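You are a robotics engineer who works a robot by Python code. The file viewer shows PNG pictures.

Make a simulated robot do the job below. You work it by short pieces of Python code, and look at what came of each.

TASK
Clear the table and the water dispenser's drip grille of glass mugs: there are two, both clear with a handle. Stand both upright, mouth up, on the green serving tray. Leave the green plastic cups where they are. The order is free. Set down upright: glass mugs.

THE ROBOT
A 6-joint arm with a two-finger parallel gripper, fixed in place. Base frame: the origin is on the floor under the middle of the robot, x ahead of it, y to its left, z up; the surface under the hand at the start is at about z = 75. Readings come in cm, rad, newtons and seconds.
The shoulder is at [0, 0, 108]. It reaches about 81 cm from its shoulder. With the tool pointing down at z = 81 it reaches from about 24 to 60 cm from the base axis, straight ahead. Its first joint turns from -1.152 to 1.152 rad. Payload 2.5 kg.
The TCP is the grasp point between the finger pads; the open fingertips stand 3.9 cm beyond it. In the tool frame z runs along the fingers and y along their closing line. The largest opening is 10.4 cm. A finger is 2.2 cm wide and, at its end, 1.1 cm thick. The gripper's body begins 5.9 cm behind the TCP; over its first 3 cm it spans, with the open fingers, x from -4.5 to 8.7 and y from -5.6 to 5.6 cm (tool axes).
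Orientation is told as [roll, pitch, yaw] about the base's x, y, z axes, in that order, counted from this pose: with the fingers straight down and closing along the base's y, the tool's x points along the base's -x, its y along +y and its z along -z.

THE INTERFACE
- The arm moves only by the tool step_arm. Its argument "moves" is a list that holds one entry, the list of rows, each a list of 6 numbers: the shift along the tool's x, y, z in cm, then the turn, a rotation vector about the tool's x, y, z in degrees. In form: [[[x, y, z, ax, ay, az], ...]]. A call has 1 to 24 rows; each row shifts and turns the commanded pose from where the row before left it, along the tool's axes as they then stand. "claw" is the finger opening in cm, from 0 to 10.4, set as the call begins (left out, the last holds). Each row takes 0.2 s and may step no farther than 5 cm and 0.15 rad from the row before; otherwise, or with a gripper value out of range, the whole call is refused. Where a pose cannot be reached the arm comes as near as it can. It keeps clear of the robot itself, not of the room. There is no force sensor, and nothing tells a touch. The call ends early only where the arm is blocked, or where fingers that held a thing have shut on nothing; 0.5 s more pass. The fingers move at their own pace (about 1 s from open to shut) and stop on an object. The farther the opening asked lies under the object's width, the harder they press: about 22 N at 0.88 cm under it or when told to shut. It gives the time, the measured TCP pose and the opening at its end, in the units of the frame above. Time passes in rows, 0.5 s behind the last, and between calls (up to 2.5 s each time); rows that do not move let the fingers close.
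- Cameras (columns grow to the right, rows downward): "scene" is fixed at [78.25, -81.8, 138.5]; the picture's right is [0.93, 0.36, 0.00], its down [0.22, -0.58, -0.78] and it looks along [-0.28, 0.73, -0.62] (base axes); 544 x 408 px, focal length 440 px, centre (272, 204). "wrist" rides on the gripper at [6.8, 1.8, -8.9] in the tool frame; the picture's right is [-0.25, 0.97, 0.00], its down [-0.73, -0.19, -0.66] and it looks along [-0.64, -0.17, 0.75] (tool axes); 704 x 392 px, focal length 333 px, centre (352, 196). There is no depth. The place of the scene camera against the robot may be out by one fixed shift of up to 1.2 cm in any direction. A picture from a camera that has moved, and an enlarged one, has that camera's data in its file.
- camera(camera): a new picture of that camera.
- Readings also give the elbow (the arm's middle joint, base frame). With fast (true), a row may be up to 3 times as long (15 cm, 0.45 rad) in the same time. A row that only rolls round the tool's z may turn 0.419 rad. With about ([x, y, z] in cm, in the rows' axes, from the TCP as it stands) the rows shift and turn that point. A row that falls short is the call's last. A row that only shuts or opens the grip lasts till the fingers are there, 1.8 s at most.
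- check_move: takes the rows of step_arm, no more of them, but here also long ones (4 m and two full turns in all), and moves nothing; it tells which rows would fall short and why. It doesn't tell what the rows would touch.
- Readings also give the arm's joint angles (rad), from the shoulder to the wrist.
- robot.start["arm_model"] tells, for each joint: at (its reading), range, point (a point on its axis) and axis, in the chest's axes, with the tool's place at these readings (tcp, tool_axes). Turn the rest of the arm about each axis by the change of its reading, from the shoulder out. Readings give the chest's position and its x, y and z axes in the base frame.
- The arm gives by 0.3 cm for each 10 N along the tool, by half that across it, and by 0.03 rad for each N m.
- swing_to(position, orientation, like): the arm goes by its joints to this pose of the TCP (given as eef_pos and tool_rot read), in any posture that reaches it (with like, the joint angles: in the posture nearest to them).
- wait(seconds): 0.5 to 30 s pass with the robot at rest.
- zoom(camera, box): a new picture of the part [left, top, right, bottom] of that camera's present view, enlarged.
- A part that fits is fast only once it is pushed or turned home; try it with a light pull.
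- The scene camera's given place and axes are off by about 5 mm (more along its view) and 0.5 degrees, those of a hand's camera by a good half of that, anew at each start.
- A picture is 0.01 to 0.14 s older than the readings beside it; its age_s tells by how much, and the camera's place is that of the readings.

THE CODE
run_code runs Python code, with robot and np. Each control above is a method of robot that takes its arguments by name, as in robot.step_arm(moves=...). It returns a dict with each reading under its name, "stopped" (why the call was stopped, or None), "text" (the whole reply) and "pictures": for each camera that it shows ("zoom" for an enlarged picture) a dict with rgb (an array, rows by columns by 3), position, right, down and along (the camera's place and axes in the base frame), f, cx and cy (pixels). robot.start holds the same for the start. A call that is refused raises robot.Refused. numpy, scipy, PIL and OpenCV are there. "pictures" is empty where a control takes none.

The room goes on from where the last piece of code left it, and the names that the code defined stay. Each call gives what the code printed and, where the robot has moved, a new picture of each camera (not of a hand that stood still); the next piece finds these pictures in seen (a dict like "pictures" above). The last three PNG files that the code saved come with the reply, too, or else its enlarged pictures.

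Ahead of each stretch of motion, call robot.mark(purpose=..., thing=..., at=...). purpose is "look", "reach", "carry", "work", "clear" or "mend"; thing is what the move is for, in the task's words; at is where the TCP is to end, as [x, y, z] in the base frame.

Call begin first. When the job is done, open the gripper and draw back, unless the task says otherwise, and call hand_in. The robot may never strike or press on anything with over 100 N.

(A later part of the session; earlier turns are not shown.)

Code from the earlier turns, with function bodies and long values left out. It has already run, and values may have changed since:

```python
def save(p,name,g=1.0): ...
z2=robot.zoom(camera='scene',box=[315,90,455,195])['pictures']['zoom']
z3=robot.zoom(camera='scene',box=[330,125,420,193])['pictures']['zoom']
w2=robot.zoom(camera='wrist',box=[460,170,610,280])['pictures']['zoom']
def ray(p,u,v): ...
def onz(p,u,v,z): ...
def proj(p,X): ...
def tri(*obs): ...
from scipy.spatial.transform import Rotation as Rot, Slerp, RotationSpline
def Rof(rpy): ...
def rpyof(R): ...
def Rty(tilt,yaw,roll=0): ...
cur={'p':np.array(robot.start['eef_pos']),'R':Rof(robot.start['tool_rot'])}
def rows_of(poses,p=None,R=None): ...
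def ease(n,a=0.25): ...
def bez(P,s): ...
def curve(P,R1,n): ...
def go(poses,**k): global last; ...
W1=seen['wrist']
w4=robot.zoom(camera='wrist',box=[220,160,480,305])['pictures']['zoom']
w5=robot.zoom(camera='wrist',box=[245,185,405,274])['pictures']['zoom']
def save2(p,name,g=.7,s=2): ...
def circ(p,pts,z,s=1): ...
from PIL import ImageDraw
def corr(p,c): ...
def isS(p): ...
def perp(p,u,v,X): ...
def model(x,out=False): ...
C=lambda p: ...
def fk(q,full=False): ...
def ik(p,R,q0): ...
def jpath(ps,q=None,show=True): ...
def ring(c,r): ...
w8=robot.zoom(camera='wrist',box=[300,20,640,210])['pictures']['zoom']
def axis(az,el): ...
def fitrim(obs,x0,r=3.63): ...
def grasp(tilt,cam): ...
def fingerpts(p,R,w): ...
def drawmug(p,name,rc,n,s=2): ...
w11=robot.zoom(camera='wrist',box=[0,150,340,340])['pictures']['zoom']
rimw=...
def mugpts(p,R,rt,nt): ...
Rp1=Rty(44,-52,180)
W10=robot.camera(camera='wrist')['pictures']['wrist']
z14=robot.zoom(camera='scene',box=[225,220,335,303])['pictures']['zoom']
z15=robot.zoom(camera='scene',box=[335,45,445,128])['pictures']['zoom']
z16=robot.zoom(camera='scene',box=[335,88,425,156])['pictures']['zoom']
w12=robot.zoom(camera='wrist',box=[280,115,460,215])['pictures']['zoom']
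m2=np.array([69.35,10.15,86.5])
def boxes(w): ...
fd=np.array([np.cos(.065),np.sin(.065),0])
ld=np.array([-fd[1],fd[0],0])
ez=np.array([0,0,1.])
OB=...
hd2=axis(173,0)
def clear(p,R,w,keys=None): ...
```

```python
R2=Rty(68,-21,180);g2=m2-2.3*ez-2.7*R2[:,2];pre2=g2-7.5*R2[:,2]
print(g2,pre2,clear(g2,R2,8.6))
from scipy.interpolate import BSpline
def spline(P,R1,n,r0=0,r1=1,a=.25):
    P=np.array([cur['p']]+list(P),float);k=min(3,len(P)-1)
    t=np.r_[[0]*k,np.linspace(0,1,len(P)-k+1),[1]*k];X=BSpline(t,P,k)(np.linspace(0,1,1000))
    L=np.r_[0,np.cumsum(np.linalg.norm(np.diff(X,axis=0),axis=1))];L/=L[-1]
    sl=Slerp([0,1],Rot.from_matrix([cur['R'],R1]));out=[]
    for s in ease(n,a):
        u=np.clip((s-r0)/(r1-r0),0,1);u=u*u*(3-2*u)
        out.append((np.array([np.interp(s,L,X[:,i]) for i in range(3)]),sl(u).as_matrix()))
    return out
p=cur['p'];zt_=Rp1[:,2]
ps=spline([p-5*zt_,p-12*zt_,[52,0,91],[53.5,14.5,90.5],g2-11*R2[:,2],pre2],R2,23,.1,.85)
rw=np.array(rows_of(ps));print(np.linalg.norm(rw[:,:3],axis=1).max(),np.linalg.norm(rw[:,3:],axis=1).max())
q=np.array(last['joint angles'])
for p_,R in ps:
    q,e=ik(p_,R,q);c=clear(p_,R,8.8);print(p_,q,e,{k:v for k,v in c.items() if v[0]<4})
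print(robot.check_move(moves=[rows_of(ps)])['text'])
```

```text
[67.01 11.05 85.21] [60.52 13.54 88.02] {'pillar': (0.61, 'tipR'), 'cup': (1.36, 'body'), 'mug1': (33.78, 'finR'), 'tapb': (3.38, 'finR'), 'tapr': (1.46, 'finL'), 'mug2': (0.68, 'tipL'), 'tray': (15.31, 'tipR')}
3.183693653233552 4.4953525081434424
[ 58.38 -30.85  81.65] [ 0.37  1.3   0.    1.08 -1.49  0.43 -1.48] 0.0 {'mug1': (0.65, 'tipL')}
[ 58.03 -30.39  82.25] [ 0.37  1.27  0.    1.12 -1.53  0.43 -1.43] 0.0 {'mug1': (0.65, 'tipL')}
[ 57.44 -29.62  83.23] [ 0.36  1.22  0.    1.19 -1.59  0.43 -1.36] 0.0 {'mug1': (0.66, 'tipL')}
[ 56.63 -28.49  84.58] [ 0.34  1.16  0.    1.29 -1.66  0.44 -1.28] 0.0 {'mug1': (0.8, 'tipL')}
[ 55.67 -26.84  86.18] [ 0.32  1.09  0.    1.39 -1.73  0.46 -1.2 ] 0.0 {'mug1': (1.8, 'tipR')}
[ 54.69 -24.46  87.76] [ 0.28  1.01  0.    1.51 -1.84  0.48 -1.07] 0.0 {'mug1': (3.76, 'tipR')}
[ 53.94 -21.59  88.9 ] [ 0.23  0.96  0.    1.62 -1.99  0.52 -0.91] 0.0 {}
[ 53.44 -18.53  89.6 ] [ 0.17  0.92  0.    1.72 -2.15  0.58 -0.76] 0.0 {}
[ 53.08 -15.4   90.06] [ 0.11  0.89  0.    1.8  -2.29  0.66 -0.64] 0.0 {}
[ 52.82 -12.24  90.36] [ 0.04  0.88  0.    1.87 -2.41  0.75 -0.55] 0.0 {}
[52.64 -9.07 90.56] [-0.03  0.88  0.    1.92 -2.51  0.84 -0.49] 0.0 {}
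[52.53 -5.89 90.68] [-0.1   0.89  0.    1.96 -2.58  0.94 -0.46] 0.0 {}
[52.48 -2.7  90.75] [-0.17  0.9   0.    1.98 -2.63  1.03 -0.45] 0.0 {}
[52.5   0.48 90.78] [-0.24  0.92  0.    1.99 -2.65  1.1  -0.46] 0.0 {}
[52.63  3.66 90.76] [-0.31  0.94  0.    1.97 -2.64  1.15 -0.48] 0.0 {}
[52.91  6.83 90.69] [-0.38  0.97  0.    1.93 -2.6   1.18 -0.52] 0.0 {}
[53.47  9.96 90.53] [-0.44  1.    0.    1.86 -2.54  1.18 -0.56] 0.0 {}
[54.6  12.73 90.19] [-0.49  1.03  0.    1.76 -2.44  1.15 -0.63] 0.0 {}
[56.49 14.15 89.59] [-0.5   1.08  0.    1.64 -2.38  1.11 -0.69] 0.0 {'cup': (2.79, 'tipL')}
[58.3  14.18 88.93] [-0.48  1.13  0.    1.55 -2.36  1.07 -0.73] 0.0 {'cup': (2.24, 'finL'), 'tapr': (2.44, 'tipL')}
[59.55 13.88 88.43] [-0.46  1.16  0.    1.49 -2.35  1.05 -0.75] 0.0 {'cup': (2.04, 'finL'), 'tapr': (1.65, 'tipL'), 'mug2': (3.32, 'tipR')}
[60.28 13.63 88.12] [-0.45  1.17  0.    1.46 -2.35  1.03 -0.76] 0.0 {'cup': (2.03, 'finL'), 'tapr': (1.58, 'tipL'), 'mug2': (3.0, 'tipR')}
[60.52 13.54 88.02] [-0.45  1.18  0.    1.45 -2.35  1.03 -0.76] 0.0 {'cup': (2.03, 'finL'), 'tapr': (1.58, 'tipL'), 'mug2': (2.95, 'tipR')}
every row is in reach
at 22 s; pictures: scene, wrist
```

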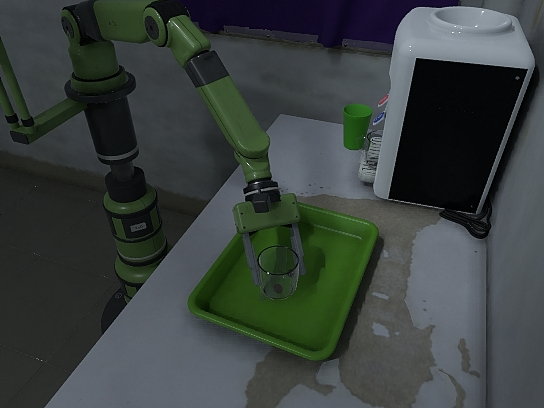

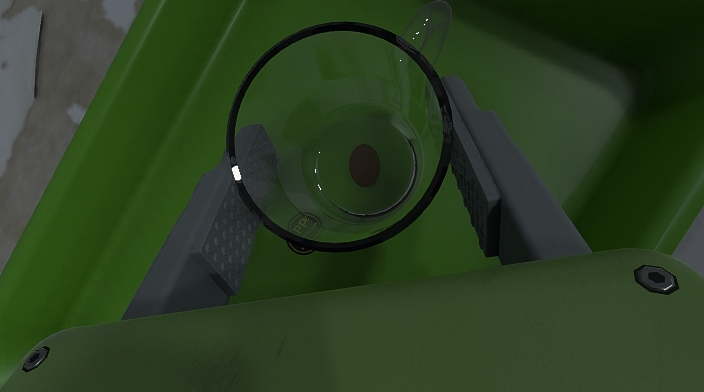

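```python
p=cur['p'].copy();back=p-6.5*zt_
robot.mark(purpose='clear',thing='glass mug on the tray',at=back.tolist())
r=go([(p,Rp1)]+curve([back],Rp1,5),claw=8.7)
if r['stopped'] is None and r['width']>8.3:
    pre2=g2-7.5*R2[:,2]+[-.1,-.3,-.5]
    ps=spline([[53,-20,90],[52.5,0,90.5],[54,13.5,89.8],pre2-3.5*R2[:,2],pre2],R2,18,0,.8)
    print(min(min(v[0] for k,v in clear(a,B,8.8).items() if k!='mug1') for a,B in ps))
    robot.mark(purpose='reach',thing='glass mug on the drip grille',at=g2.tolist())
    r=go(ps)
W11=robot.camera(camera='wrist')['pictures']['wrist'];drawmug(W11,'b.png',m2,ez)
z17=robot.zoom(camera='scene',box=[290,85,420,183])['pictures']['zoom'];drawmug(z17,'a.png',m2,ez)
z18=robot.zoom(camera='scene',box=[225,220,335,303])['pictures']['zoom'];save2(z18,'c.png')
```

```text
clock: 24.5
eef_pos: [55.77, -27.38, 86.1]
tool_rot: [-0.004, 0.769, 2.233]
width: 8.74
joint angles: [0.328, 1.098, 0.0, 1.377, -1.724, 0.45, -1.203]
elbow: [28.92, -9.57, 120.8]
joints allow a turn about the tool's z of: [4.189, -1.745]
chest position: [-0.07, 0.0, 107.92]
chest axes: [[1.0, 0.0, 0.0], [0.0, 1.0, 0.0], [0.0, 0.0, 1.0]]
aim [ 55.72 -27.44  86.13] [0.0, 0.768, 2.234] stopped None
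1.78
clock: 28.4
eef_pos: [60.4, 13.17, 87.45]
tool_rot: [0.0, 1.187, 2.777]
width: 8.74
joint angles: [-0.442, 1.19, 0.0, 1.454, -2.368, 1.031, -0.738]
elbow: [28.52, 13.72, 117.73]
joints allow a turn about the tool's z of: [3.665, -2.269]
chest position: [-0.07, 0.0, 107.92]
chest axes: [[1.0, 0.0, 0.0], [0.0, 1.0, 0.0], [0.0, 0.0, 1.0]]
aim [60.42 13.24 87.52] [0.0, 1.187, 2.775] stopped None
at 28 s; pictures: scene, wrist, b.png, a.png, c.png
```

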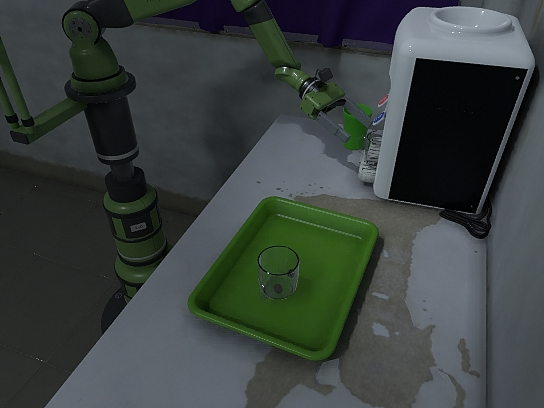

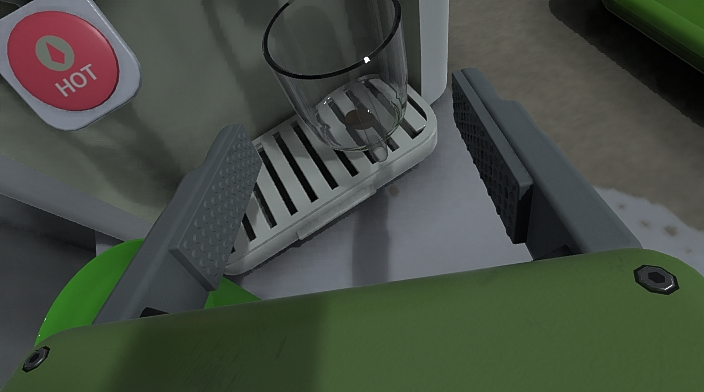

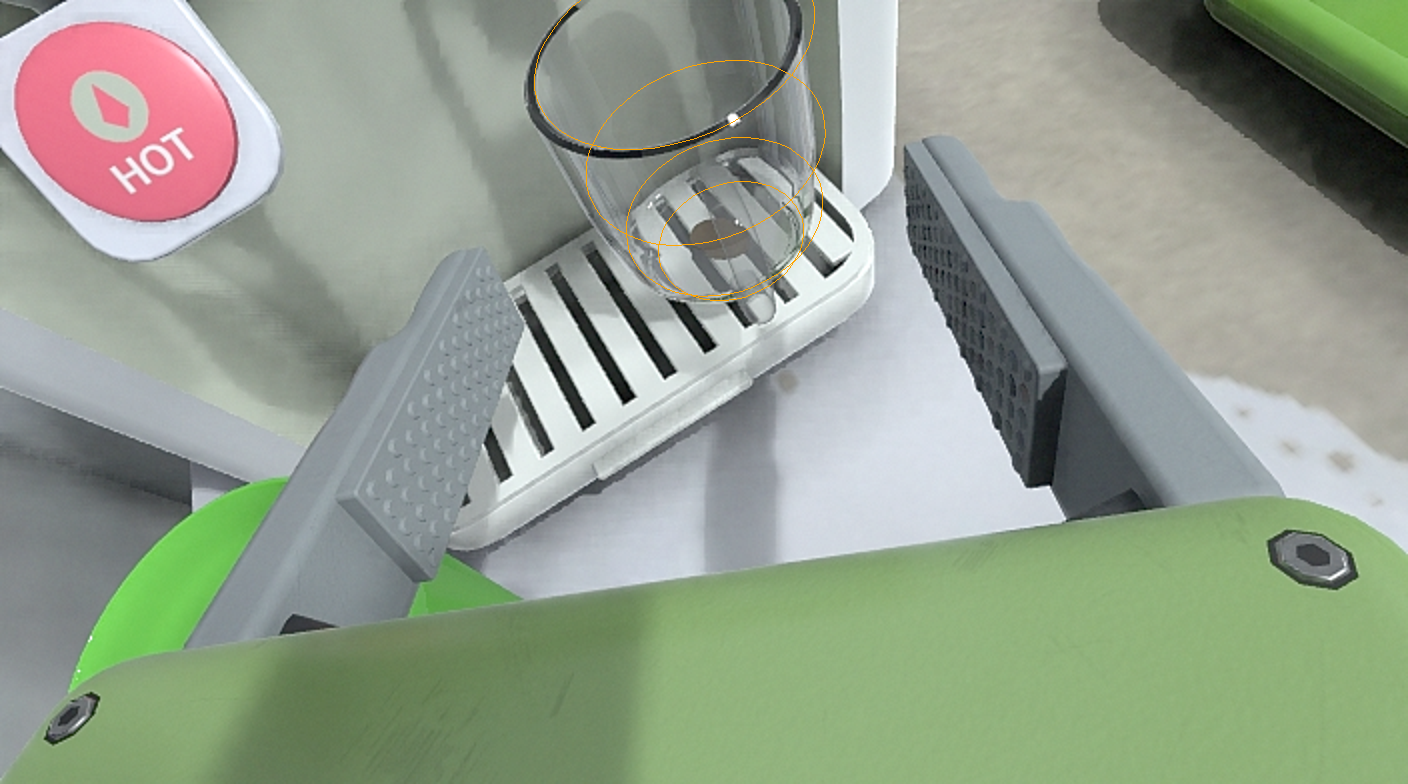

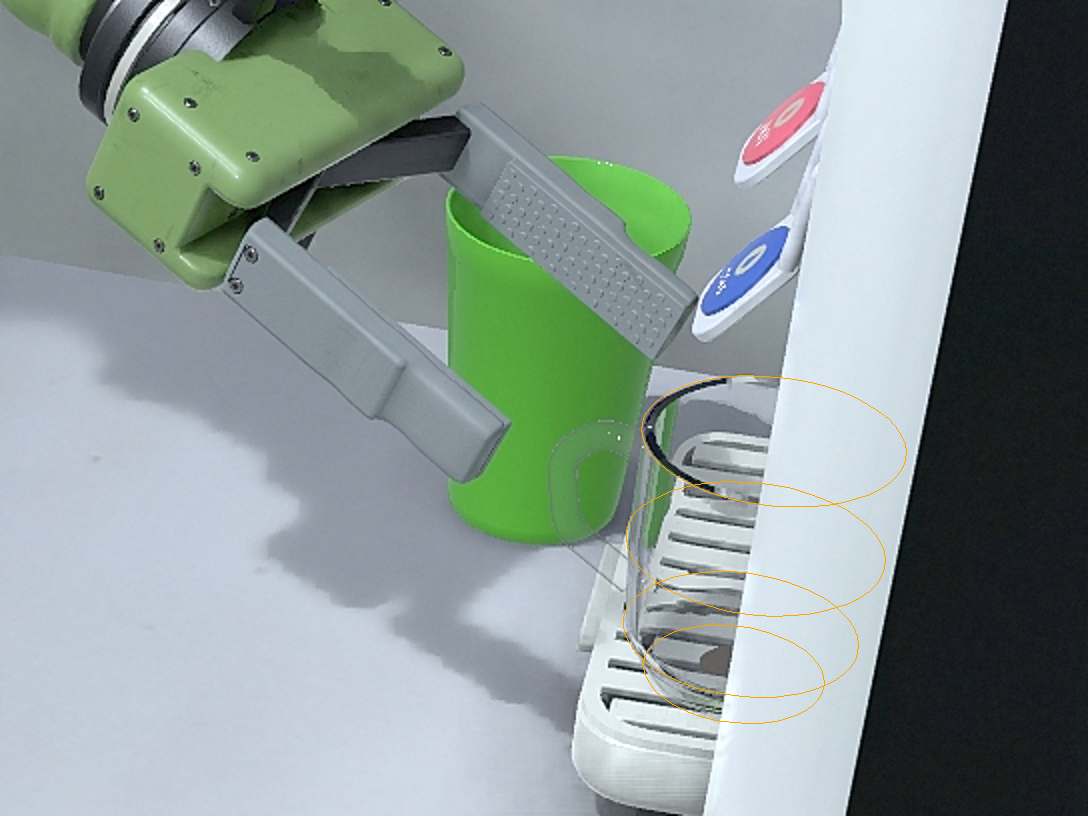

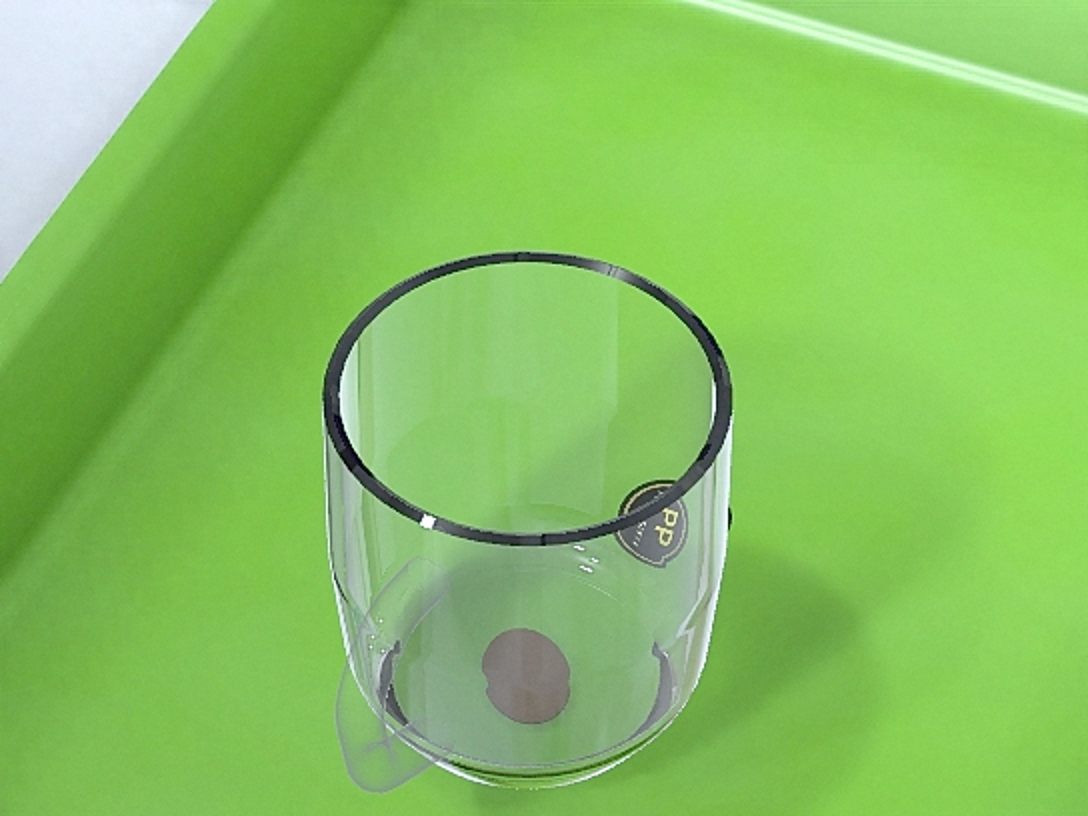

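```python
w13=robot.zoom(camera='wrist',box=[240,0,480,134])['pictures']['zoom'];im=save2(w13,'a.png')
d=ImageDraw.Draw(im);d.line([tuple(x) for x in proj(C(w13),[[69.7,5.1,76],[69.7,5.1,90]])*2],fill='red');im.save('a.png')
r2=[(525,95),(615,159),(805,15),(736,125),(572,3),(555,141),(790,68),(680,149)]
for z in(86.3,86.5,86.7):print(z,circ(C(W11),r2,z,2))
print('disc',tri((C(W11),720/2,238/2),(C(w5),340,98),(C(w11),116,147)))
print('tapr',tri((C(W11),210/2,232/2),(C(z16),527/2,225/2),(C(w4),514,304)),onz(C(W11),135/2,260/2,89.6),onz(C(W11),280/2,170/2,89.6))
def plane(p,a,b):
    o,d1=ray(C(p),*a);_,d2=ray(C(p),*b);nn=np.cross(d1,d2);nn/=np.linalg.norm(nn);return nn,nn@o
PL=[plane(W11,(838/2,0),(843/2,185/2)),plane(w4,(176,130),(172.5,365)),plane(w2,(232,37),(358,313)),plane(z16,(533/2,810/2),(670/2,10/2))]
for z in(78,84,88):
    A=np.array([a[:2] for a,b in PL]);b=np.array([b-a[2]*z for a,b in PL]);s=np.linalg.lstsq(A,b,rcond=None)[0];print(z,s,A@s-b)
P=np.array(last['eef_pos']);Q=Rof(last['tool_rot'])
im=save2(z17,'b.png');d=ImageDraw.Draw(im)
import itertools
for nm,(a,b) in boxes(8.74).items():
    if nm in('body','tipL','tipR','finL'):
        V=np.array(list(itertools.product(*zip(a,b))));uv=proj(C(z17),P+V@Q.T)*2
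        for i in range(8):
            for j in(1,2,4):
                if not i&j:d.line([tuple(uv[i]),tuple(uv[i|j])],fill='red')
im.save('b.png')
```

```text
86.3 [69.6  10.39  3.73  0.04]
86.5 [69.31 10.45  3.66  0.04]
86.7 [69.02 10.52  3.59  0.04]
disc (array([69.24, 10.31, 79.32]), [array([ 1.7, -3.4]), array([ 4.6, -2.5]), array([ 3.3, -1.8])])
tapr (array([66.25, 19.89, 89.66]), [array([ 9.4, -3.3]), array([ 0.4, -6.5]), array([ 4. , -3.8])]) [66.82 21.9  89.6 ] [67.12 18.76 89.6 ]
78 [69.72  5.2 ] [-0.13 -0.1  -0.01  0.05]
84 [69.79  4.96] [-0.14 -0.06 -0.06  0.08]
88 [69.83  4.81] [-0.14 -0.02 -0.1   0.1 ]
at 28 s; pictures: a.png, b.png
```

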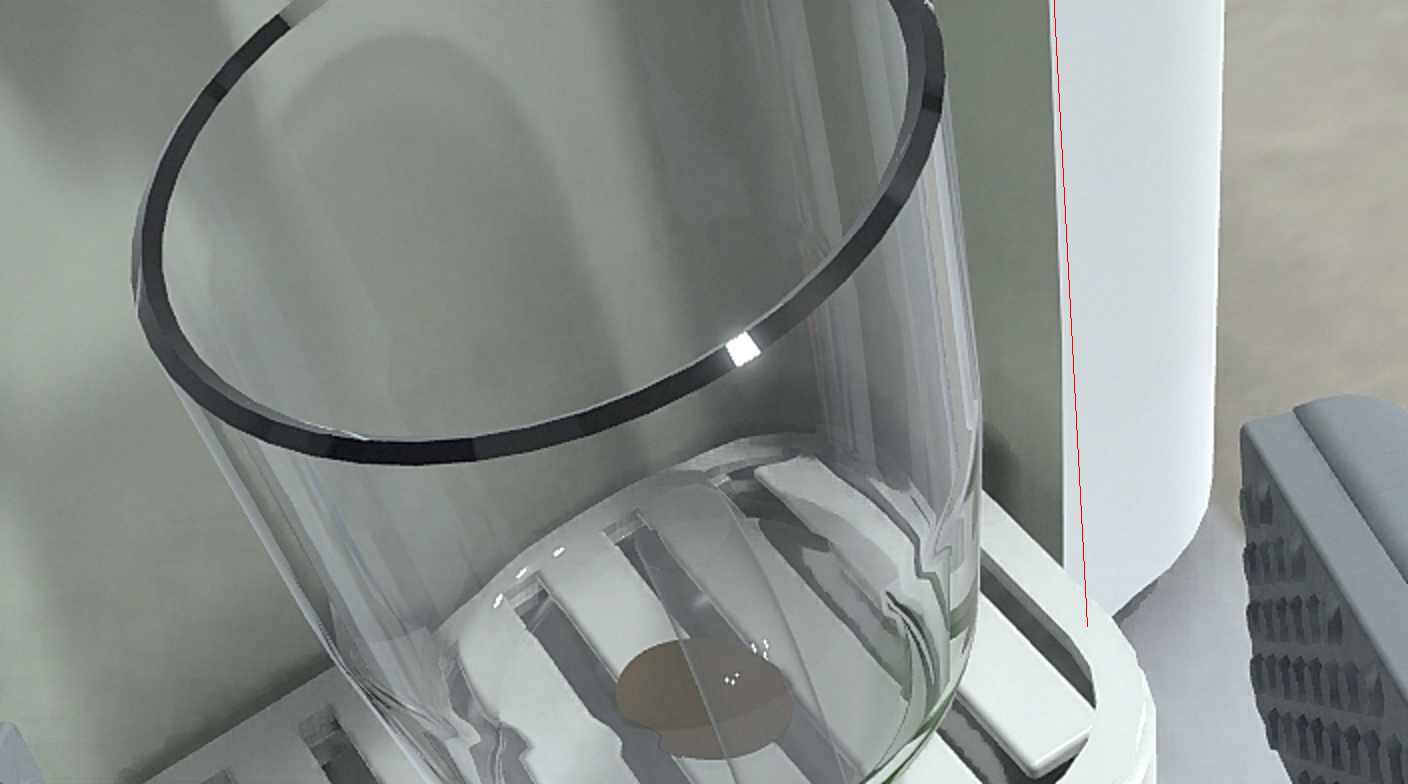

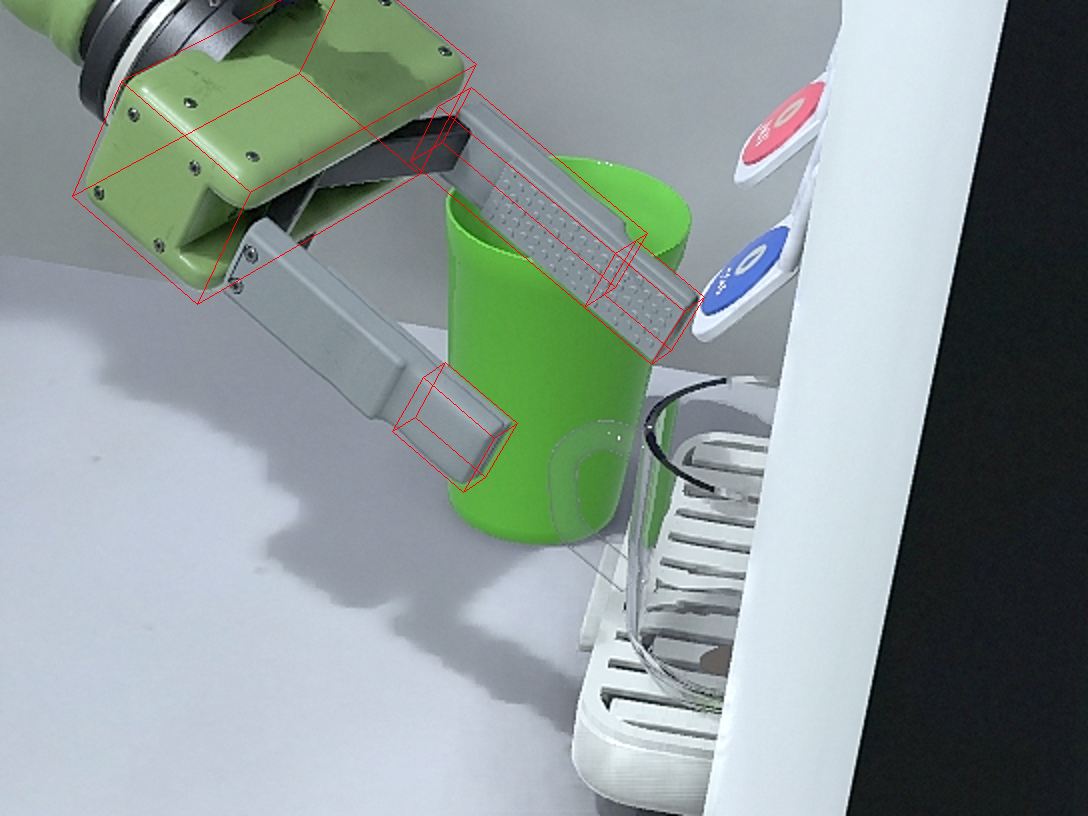

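```python
m2=np.array([69.3,10.27,86.5]);g2=m2-2.3*ez-2.45*R2[:,2]
print(g2,clear(g2,R2,8.74),clear(g2,R2,7.2,['pillar']))
robot.mark(purpose='reach',thing='glass mug on the drip grille',at=g2.tolist())
r=go(curve([g2-5*R2[:,2],g2],R2,8))
W12=robot.camera(camera='wrist')['pictures']['wrist'];drawmug(W12,'b.png',m2,ez)
z19=robot.zoom(camera='scene',box=[310,95,420,178])['pictures']['zoom'];save2(z19,'a.png')
```

```text
[67.18 11.08 85.12] {'pillar': (0.48, 'tipR'), 'cup': (1.27, 'body'), 'mug1': (33.78, 'finR'), 'tapb': (3.4, 'finR'), 'tapr': (1.47, 'finL'), 'mug2': (0.66, 'tipR'), 'tray': (15.26, 'tipR')} {'pillar': (0.48, 'tipR')}
clock: 30.4
eef_pos: [67.24, 11.06, 85.27]
tool_rot: [-0.002, 1.187, 2.775]
width: 8.74
joint angles: [-0.351, 1.367, 0.0, 1.077, -2.25, 0.866, -0.899]
elbow: [30.89, 11.33, 112.01]
joints allow a turn about the tool's z of: [3.84, -2.094]
chest position: [-0.07, 0.0, 107.92]
chest axes: [[1.0, 0.0, 0.0], [0.0, 1.0, 0.0], [0.0, 0.0, 1.0]]
aim [67.18 11.08 85.12] [0.0, 1.187, 2.775] stopped None
at 30 s; pictures: scene, wrist, b.png, a.png
```

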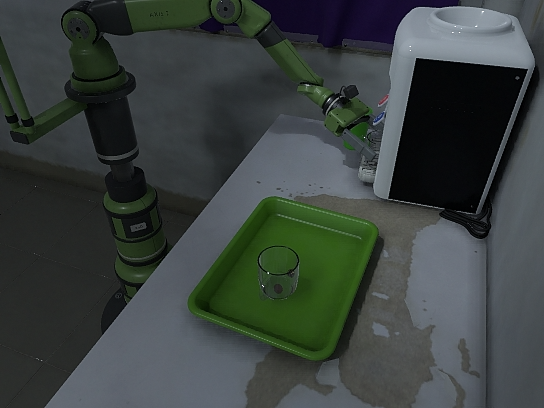

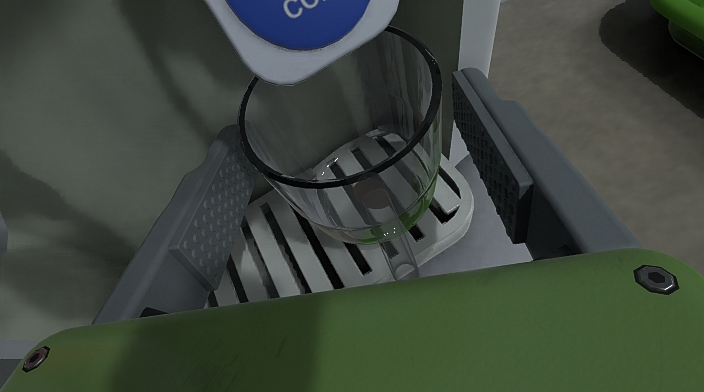

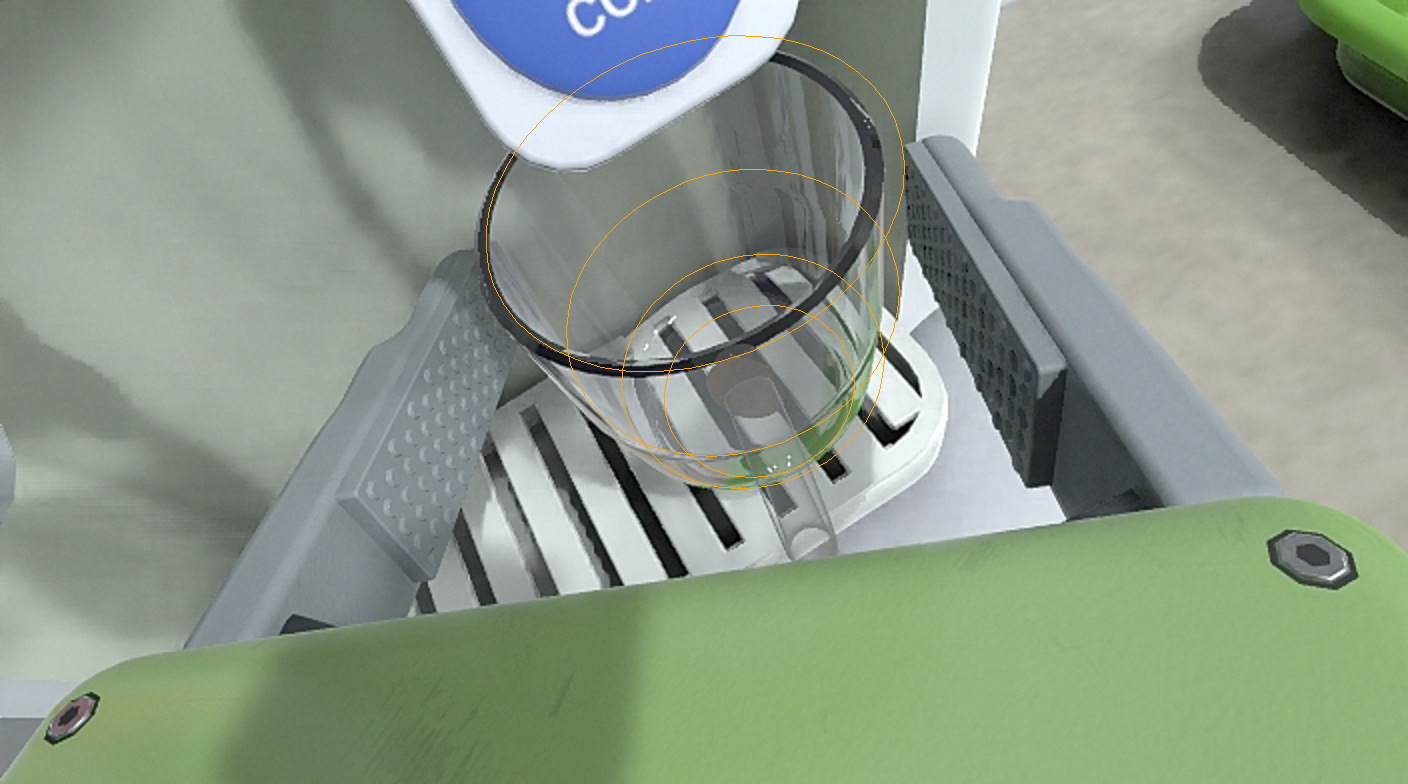

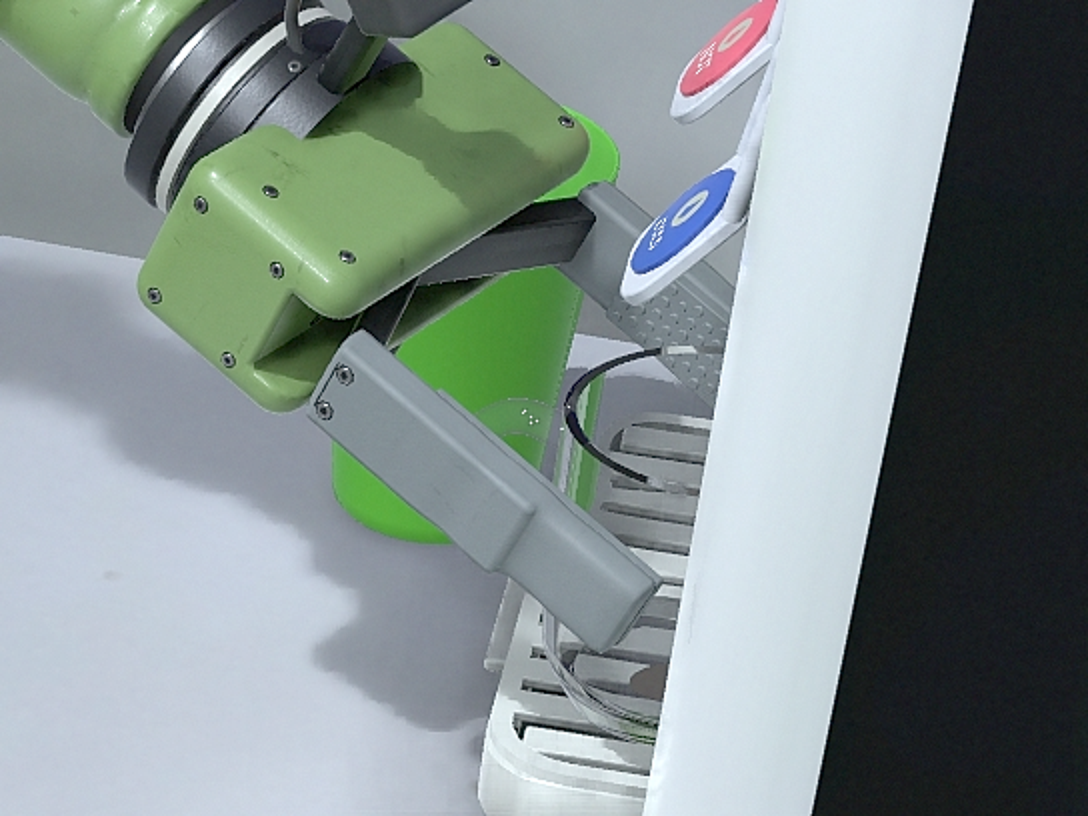

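```python
r=go([(cur['p'],cur['R'])],claw=0)
Pg2=np.array(last['eef_pos'])
W13=robot.camera(camera='wrist')['pictures']['wrist'];save2(W13,'a.png')
if 6.9<r['width']<7.35:
    l2=g2+[-0.8,0.1,0.95]
    robot.mark(purpose='carry',thing='glass mug from the drip grille',at=[60,-17.5,81.3])
    r=go(curve([g2+[0,0,.9],l2],R2,3))
    W14=robot.camera(camera='wrist')['pictures']['wrist'];save2(W14,'b.png')
    z20=robot.zoom(camera='scene',box=[310,95,420,178])['pictures']['zoom'];save2(z20,'c.png')
```

```text
clock: 31.6
eef_pos: [67.23, 11.06, 85.25]
tool_rot: [-0.005, 1.187, 2.771]
width: 7.24
joint angles: [-0.351, 1.367, 0.0, 1.079, -2.251, 0.866, -0.895]
elbow: [30.89, 11.33, 112.01]
joints allow a turn about the tool's z of: [3.84, -2.094]
chest position: [-0.07, 0.0, 107.92]
chest axes: [[1.0, 0.0, 0.0], [0.0, 1.0, 0.0], [0.0, 0.0, 1.0]]
aim [67.18 11.08 85.12] [0.0, 1.187, 2.775] stopped None
clock: 32.5
eef_pos: [66.28, 11.11, 86.16]
tool_rot: [-0.003, 1.185, 2.772]
width: 7.24
joint angles: [-0.358, 1.323, 0.0, 1.152, -2.278, 0.883, -0.867]
elbow: [30.65, 11.43, 113.18]
joints allow a turn about the tool's z of: [3.84, -2.094]
chest position: [-0.07, 0.0, 107.92]
chest axes: [[1.0, 0.0, 0.0], [0.0, 1.0, 0.0], [0.0, 0.0, 1.0]]
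aim [66.38 11.18 86.07] [0.0, 1.187, 2.775] stopped None
at 33 s; pictures: scene, wrist, a.png, b.png, c.png
```

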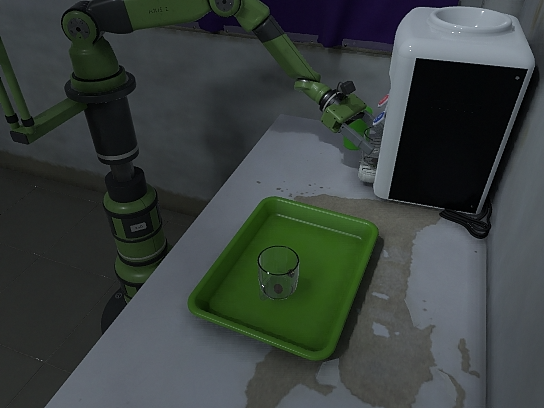

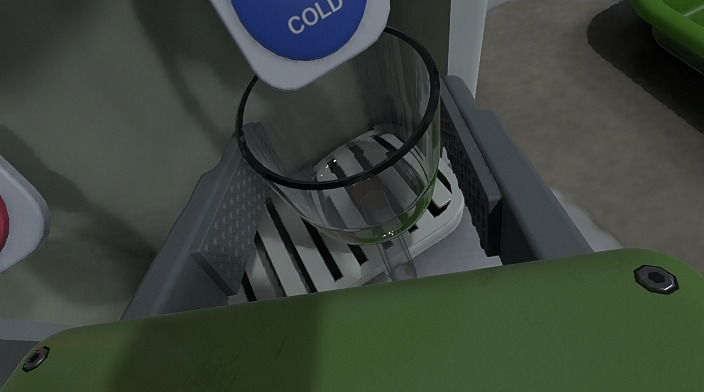

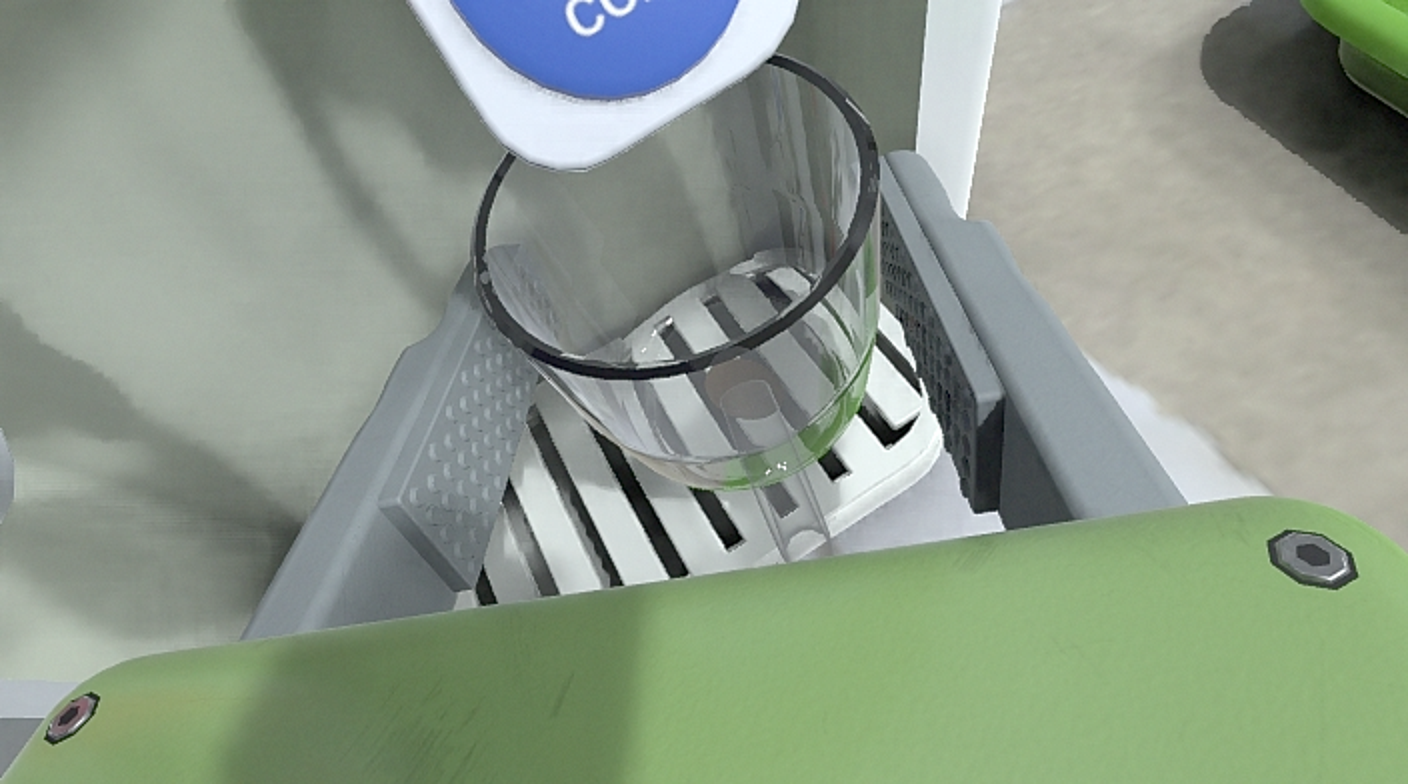

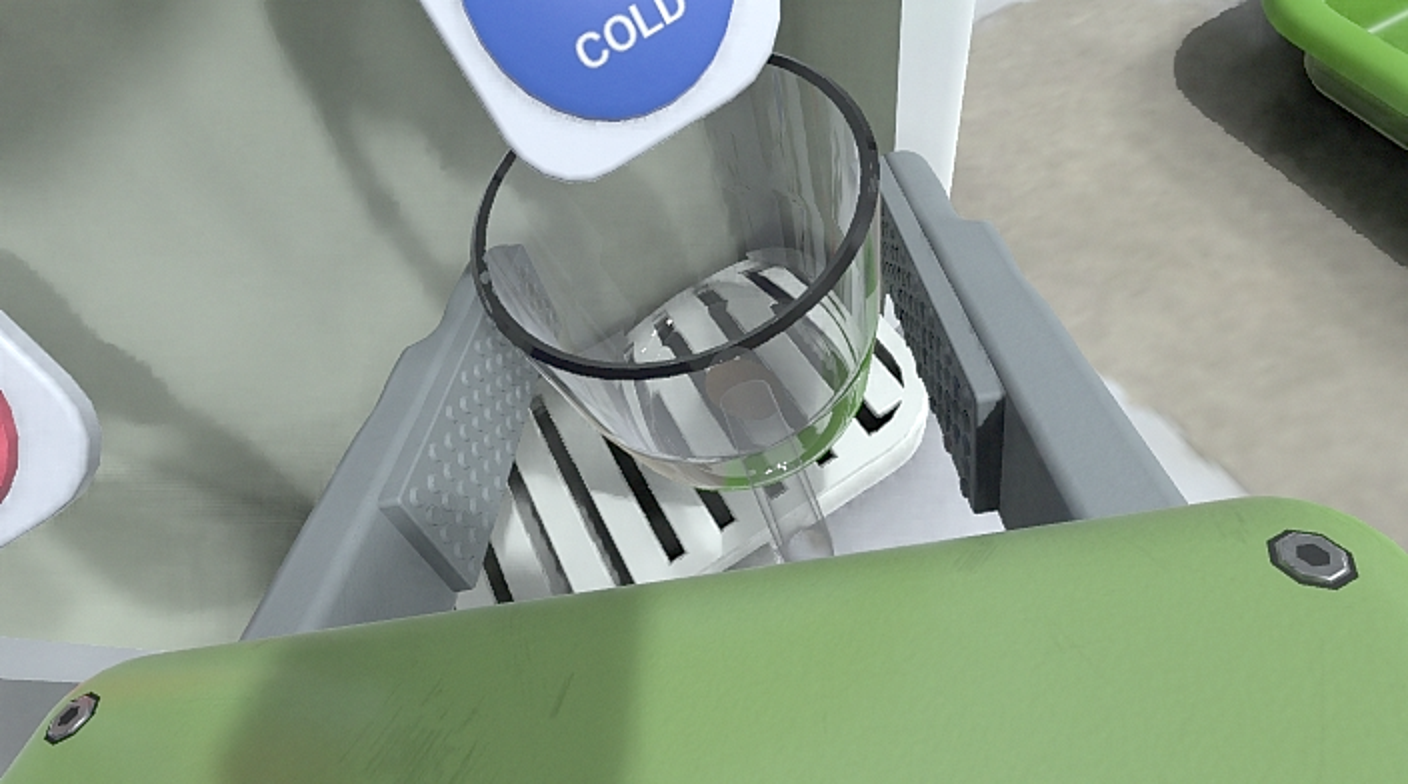

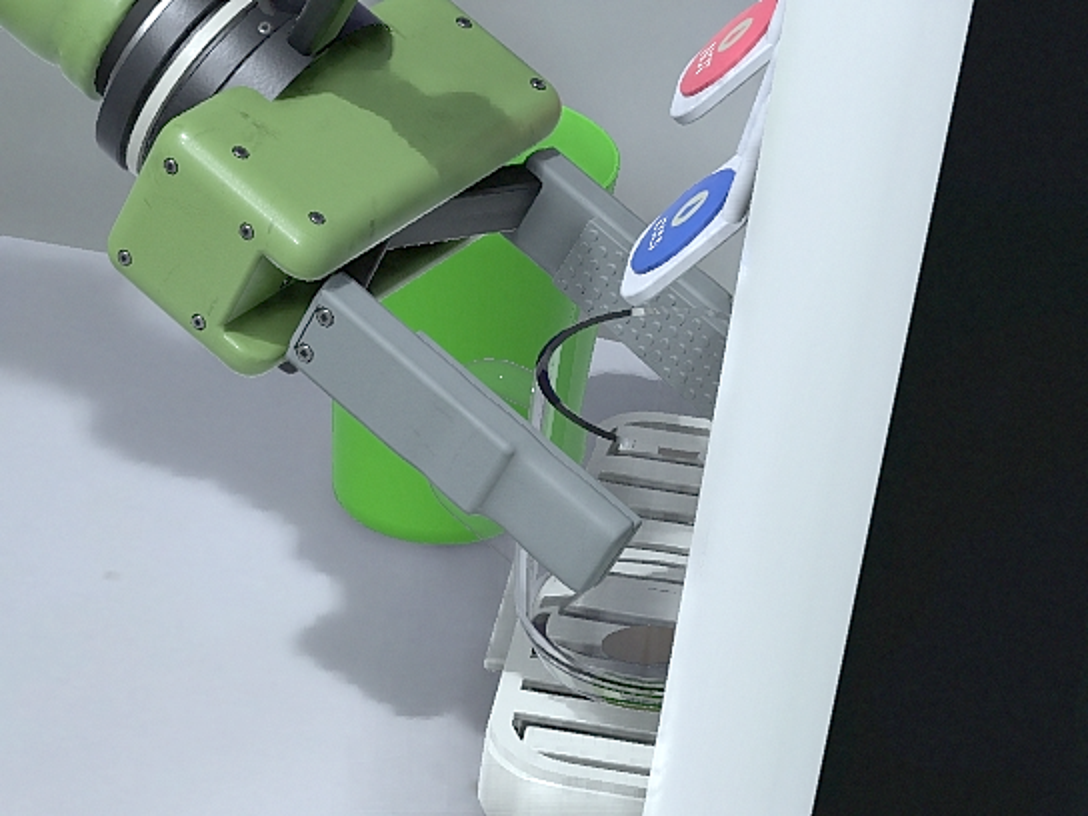

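```python
Rp2=Rty(68,-40,180);p2=np.array([60,-18,82.7])
ps=spline([[62.5,11,86.3],[57.5,9.5,86.9],[57.5,-2,87.4],[59.3,-14,87.6],[60,-18,87.6],[60,-18,85],p2],Rp2,23,.12,.85)
rt2=R2.T@(m2-Pg2);nt2=R2.T@ez
q=np.array(last['joint angles']);ok=True
for p_,R in ps:
    q,e=ik(p_,R,q);c=clear(p_,R,7.24,['pillar','cup','tapb','tapr','tray','mug1']);M=mugpts(p_,R,rt2,nt2)
    cm={k:round(float(np.linalg.norm(M[:,None]-OB[k][None],axis=2).min()),1) for k in('pillar','tapb','tray','mug1')}
    print(p_,q[4].round(2),e,{k:v for k,v in c.items() if v[0]<3},{k:v for k,v in cm.items() if v<3})
    ok&=e<.05 and min(v[0] for v in c.values())>1.1 and min(cm.values())>1.2
t=robot.check_move(moves=[rows_of(ps)])['text'];print(t,ok)
if ok and 'every row' in t:
    r=go(ps)
    W15=robot.camera(camera='wrist')['pictures']['wrist'];save2(W15,'b.png')
    z21=robot.zoom(camera='scene',box=[235,185,365,283])['pictures']['zoom'];save2(z21,'a.png')
```

```text
[66.18 11.17 86.08] -2.28 0.0 {'pillar': (1.44, 'tipR'), 'cup': (1.87, 'body'), 'tapb': (2.71, 'finR'), 'tapr': (1.36, 'finL')} {'pillar': 1.9, 'tapb': 2.2}
[65.6  11.14 86.12] -2.3 0.0 {'pillar': (1.97, 'tipR'), 'cup': (1.88, 'body'), 'tapb': (2.97, 'finR'), 'tapr': (1.65, 'finL')} {'pillar': 2.0, 'tapb': 2.3}
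[64.63 11.05 86.18] -2.33 0.0 {'pillar': (2.84, 'tipR'), 'cup': (2.01, 'body'), 'tapr': (2.15, 'finL')} {'pillar': 2.3, 'tapb': 2.4}
[63.27 10.84 86.29] -2.38 0.0 {'cup': (2.39, 'body'), 'tapr': (2.9, 'finL')} {'tapb': 2.0}
[61.59 10.36 86.45] -2.44 0.0 {} {'tapb': 1.5}
[59.77  9.27 86.67] -2.5 0.0 {} {'tapb': 2.0}
[58.5   7.44 86.88] -2.55 0.0 {} {}
[57.89  5.28 87.04] -2.58 0.0 {} {}
[57.67  3.05 87.16] -2.6 0.0 {} {}
[57.65  0.8  87.25] -2.61 0.0 {} {}
[57.75 -1.45 87.33] -2.6 0.0 {} {}
[57.94 -3.7  87.4 ] -2.6 0.0 {} {}
[58.18 -5.94 87.45] -2.59 0.0 {} {'tray': 2.6}
[58.46 -8.17 87.5 ] -2.58 0.0 {} {'tray': 2.6}
[ 58.77 -10.4   87.53] -2.58 0.0 {} {'tray': 2.7}
[ 59.11 -12.63  87.57] -2.58 0.0 {} {'tray': 2.8}
[ 59.47 -14.85  87.57] -2.6 0.0 {} {}
[ 59.81 -16.93  87.23] -2.63 0.0 {} {}
[ 59.98 -17.86  85.83] -2.66 0.0 {} {}
[ 60.   -17.98  84.46] -2.67 0.0 {} {}
[ 60.   -18.    83.48] -2.68 0.0 {} {}
[ 60.  -18.   82.9] -2.68 0.0 {'tray': (2.87, 'motor')} {}
[ 60.  -18.   82.7] -2.68 0.0 {'tray': (2.67, 'motor')} {}
every row is in reach True
clock: 37.4
eef_pos: [59.94, -17.94, 82.67]
tool_rot: [0.002, 1.187, 2.449]
width: 7.24
joint angles: [0.122, 1.295, 0.0, 1.45, -2.695, 1.014, -0.55]
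elbow: [32.4, -3.93, 114.31]
joints allow a turn about the tool's z of: [3.491, -2.443]
chest position: [-0.07, 0.0, 107.92]
chest axes: [[1.0, 0.0, 0.0], [0.0, 1.0, 0.0], [0.0, 0.0, 1.0]]
aim [ 60.  -18.   82.7] [0.0, 1.187, 2.443] stopped None
at 37 s; pictures: scene, wrist, b.png, a.png
```

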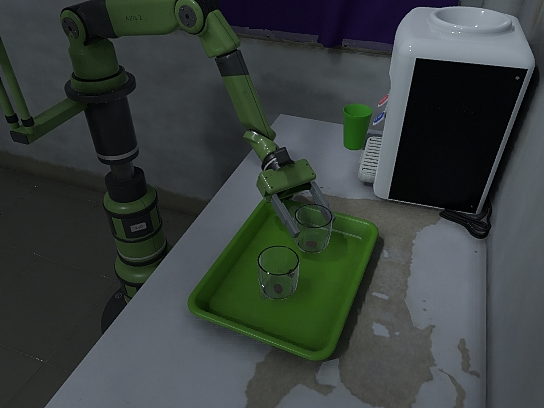

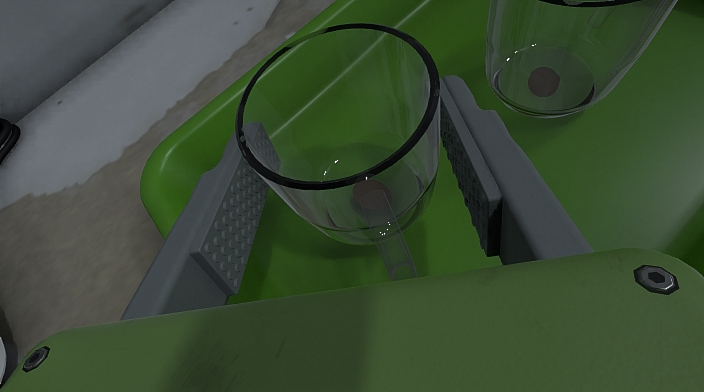

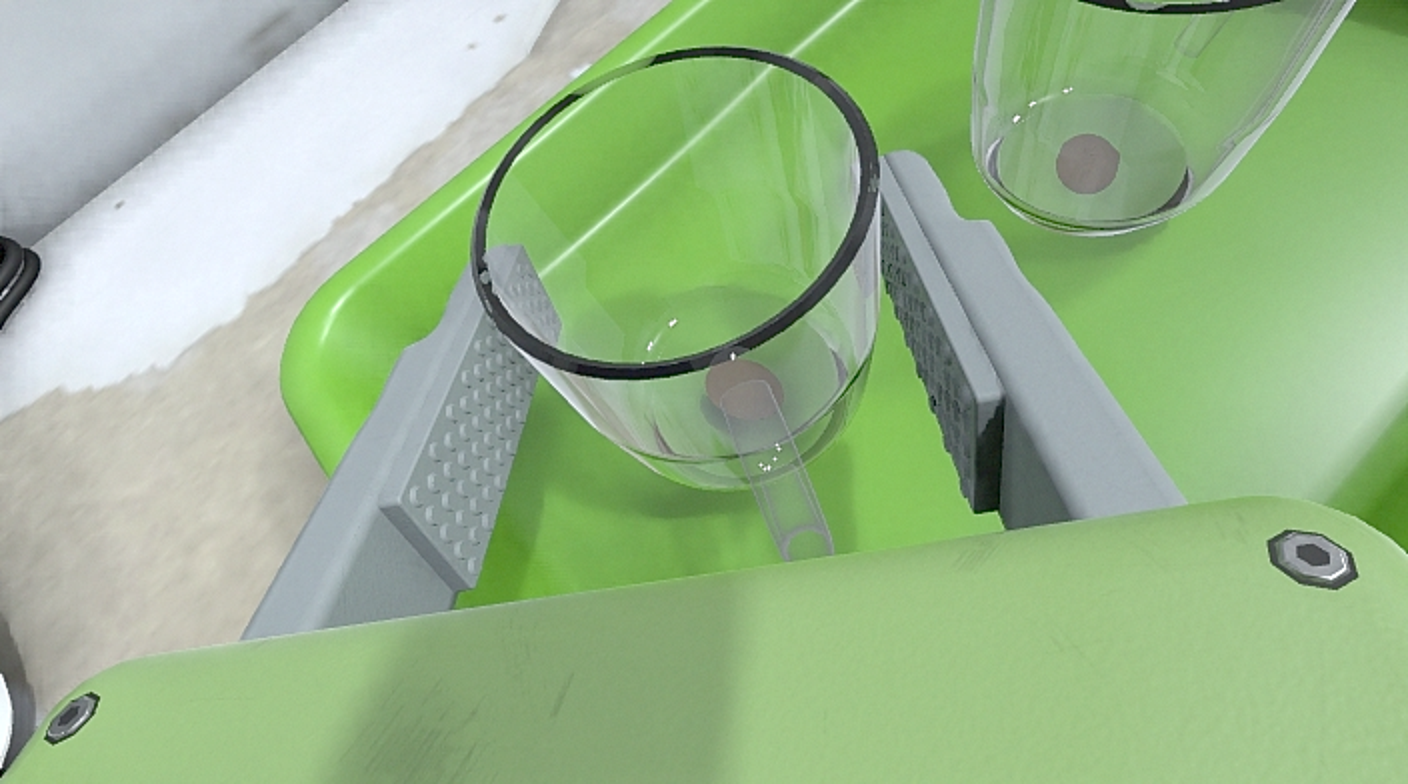

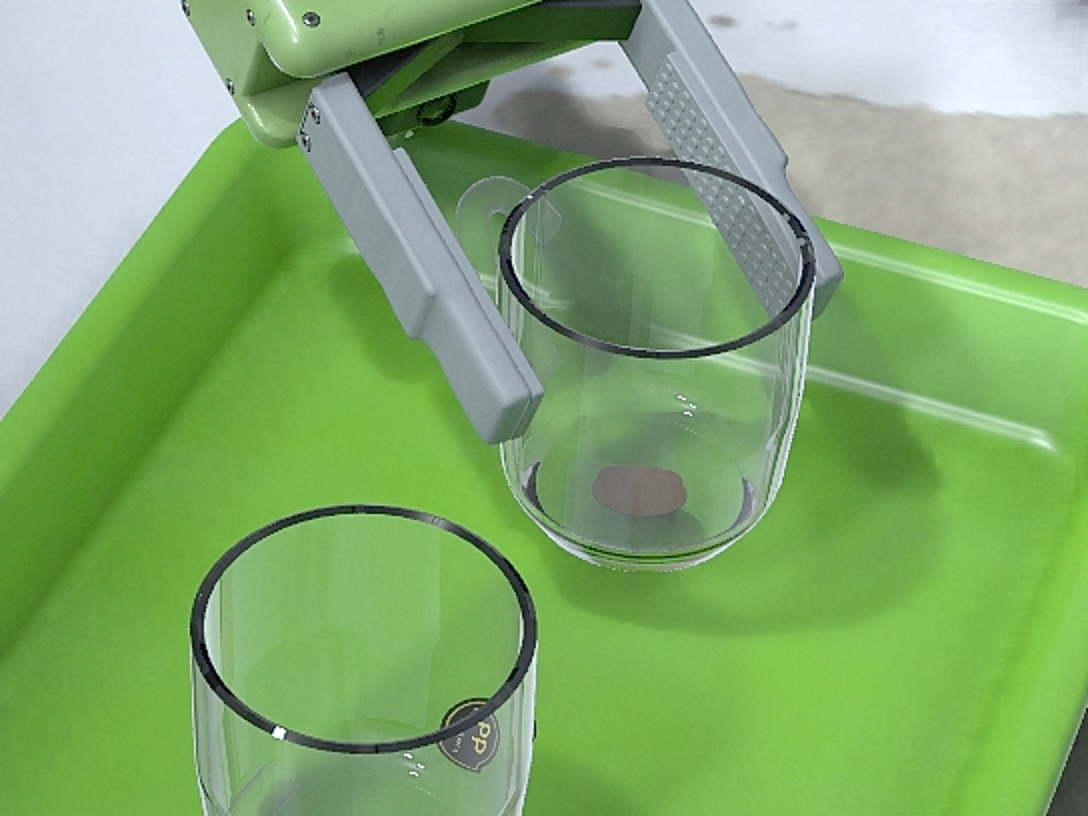

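```python
rw2=[(471,245),(715,46),(879,175),(632,380),(532,357),(572,92),(830,75),(836,285),(745,352),(500,160)]
f2,e=fitrim([(W15,rw2,2)],[61.7,-19.4,84,-40,88],r=3.58);f1,e1=fitrim([(W10,rimw,2)],[59,-32,82.5,-52,88],r=3.58);print(f2,e,f1)
gap=f2[2]-f1[2];print('gap',gap)
print(tri((C(W15),744/2,390/2),(C(z21),640/2,490/2)),tri((C(W15),1088/2,163/2),(C(z18),526/2,676/2)))
if 0.9<gap<1.5:
    r=go(curve([p2-[0,0,gap+.08]],Rp2,4))
    W16=robot.camera(camera='wrist')['pictures']['wrist'];save2(W16,'b.png')
    z22=robot.zoom(camera='scene',box=[235,185,365,283])['pictures']['zoom'];save2(z22,'a.png')
```

```text
[ 61.85 -19.01  83.93 160.28  90.02] 0.016622331634622334 [  59.23  -31.32   82.73 -214.24   86.83]
gap 1.1941084472991577
(array([ 61.7 , -19.11,  76.21]), [array([3. , 0.7]), array([ 3.2, -1.1])]) (array([ 59.16, -31.61,  74.92]), [array([4.4, 0.6]), array([6.3, 0.2])])
clock: 38.6
eef_pos: [60.04, -17.92, 81.54]
tool_rot: [0.002, 1.187, 2.449]
width: 7.24
joint angles: [0.122, 1.33, 0.0, 1.421, -2.697, 1.019, -0.546]
elbow: [32.47, -4.04, 113.14]
joints allow a turn about the tool's z of: [3.491, -2.443]
chest position: [-0.07, 0.0, 107.92]
chest axes: [[1.0, 0.0, 0.0], [0.0, 1.0, 0.0], [0.0, 0.0, 1.0]]
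aim [ 60.   -18.    81.43] [0.0, 1.187, 2.443] stopped None
at 39 s; pictures: scene, wrist, b.png, a.png
```

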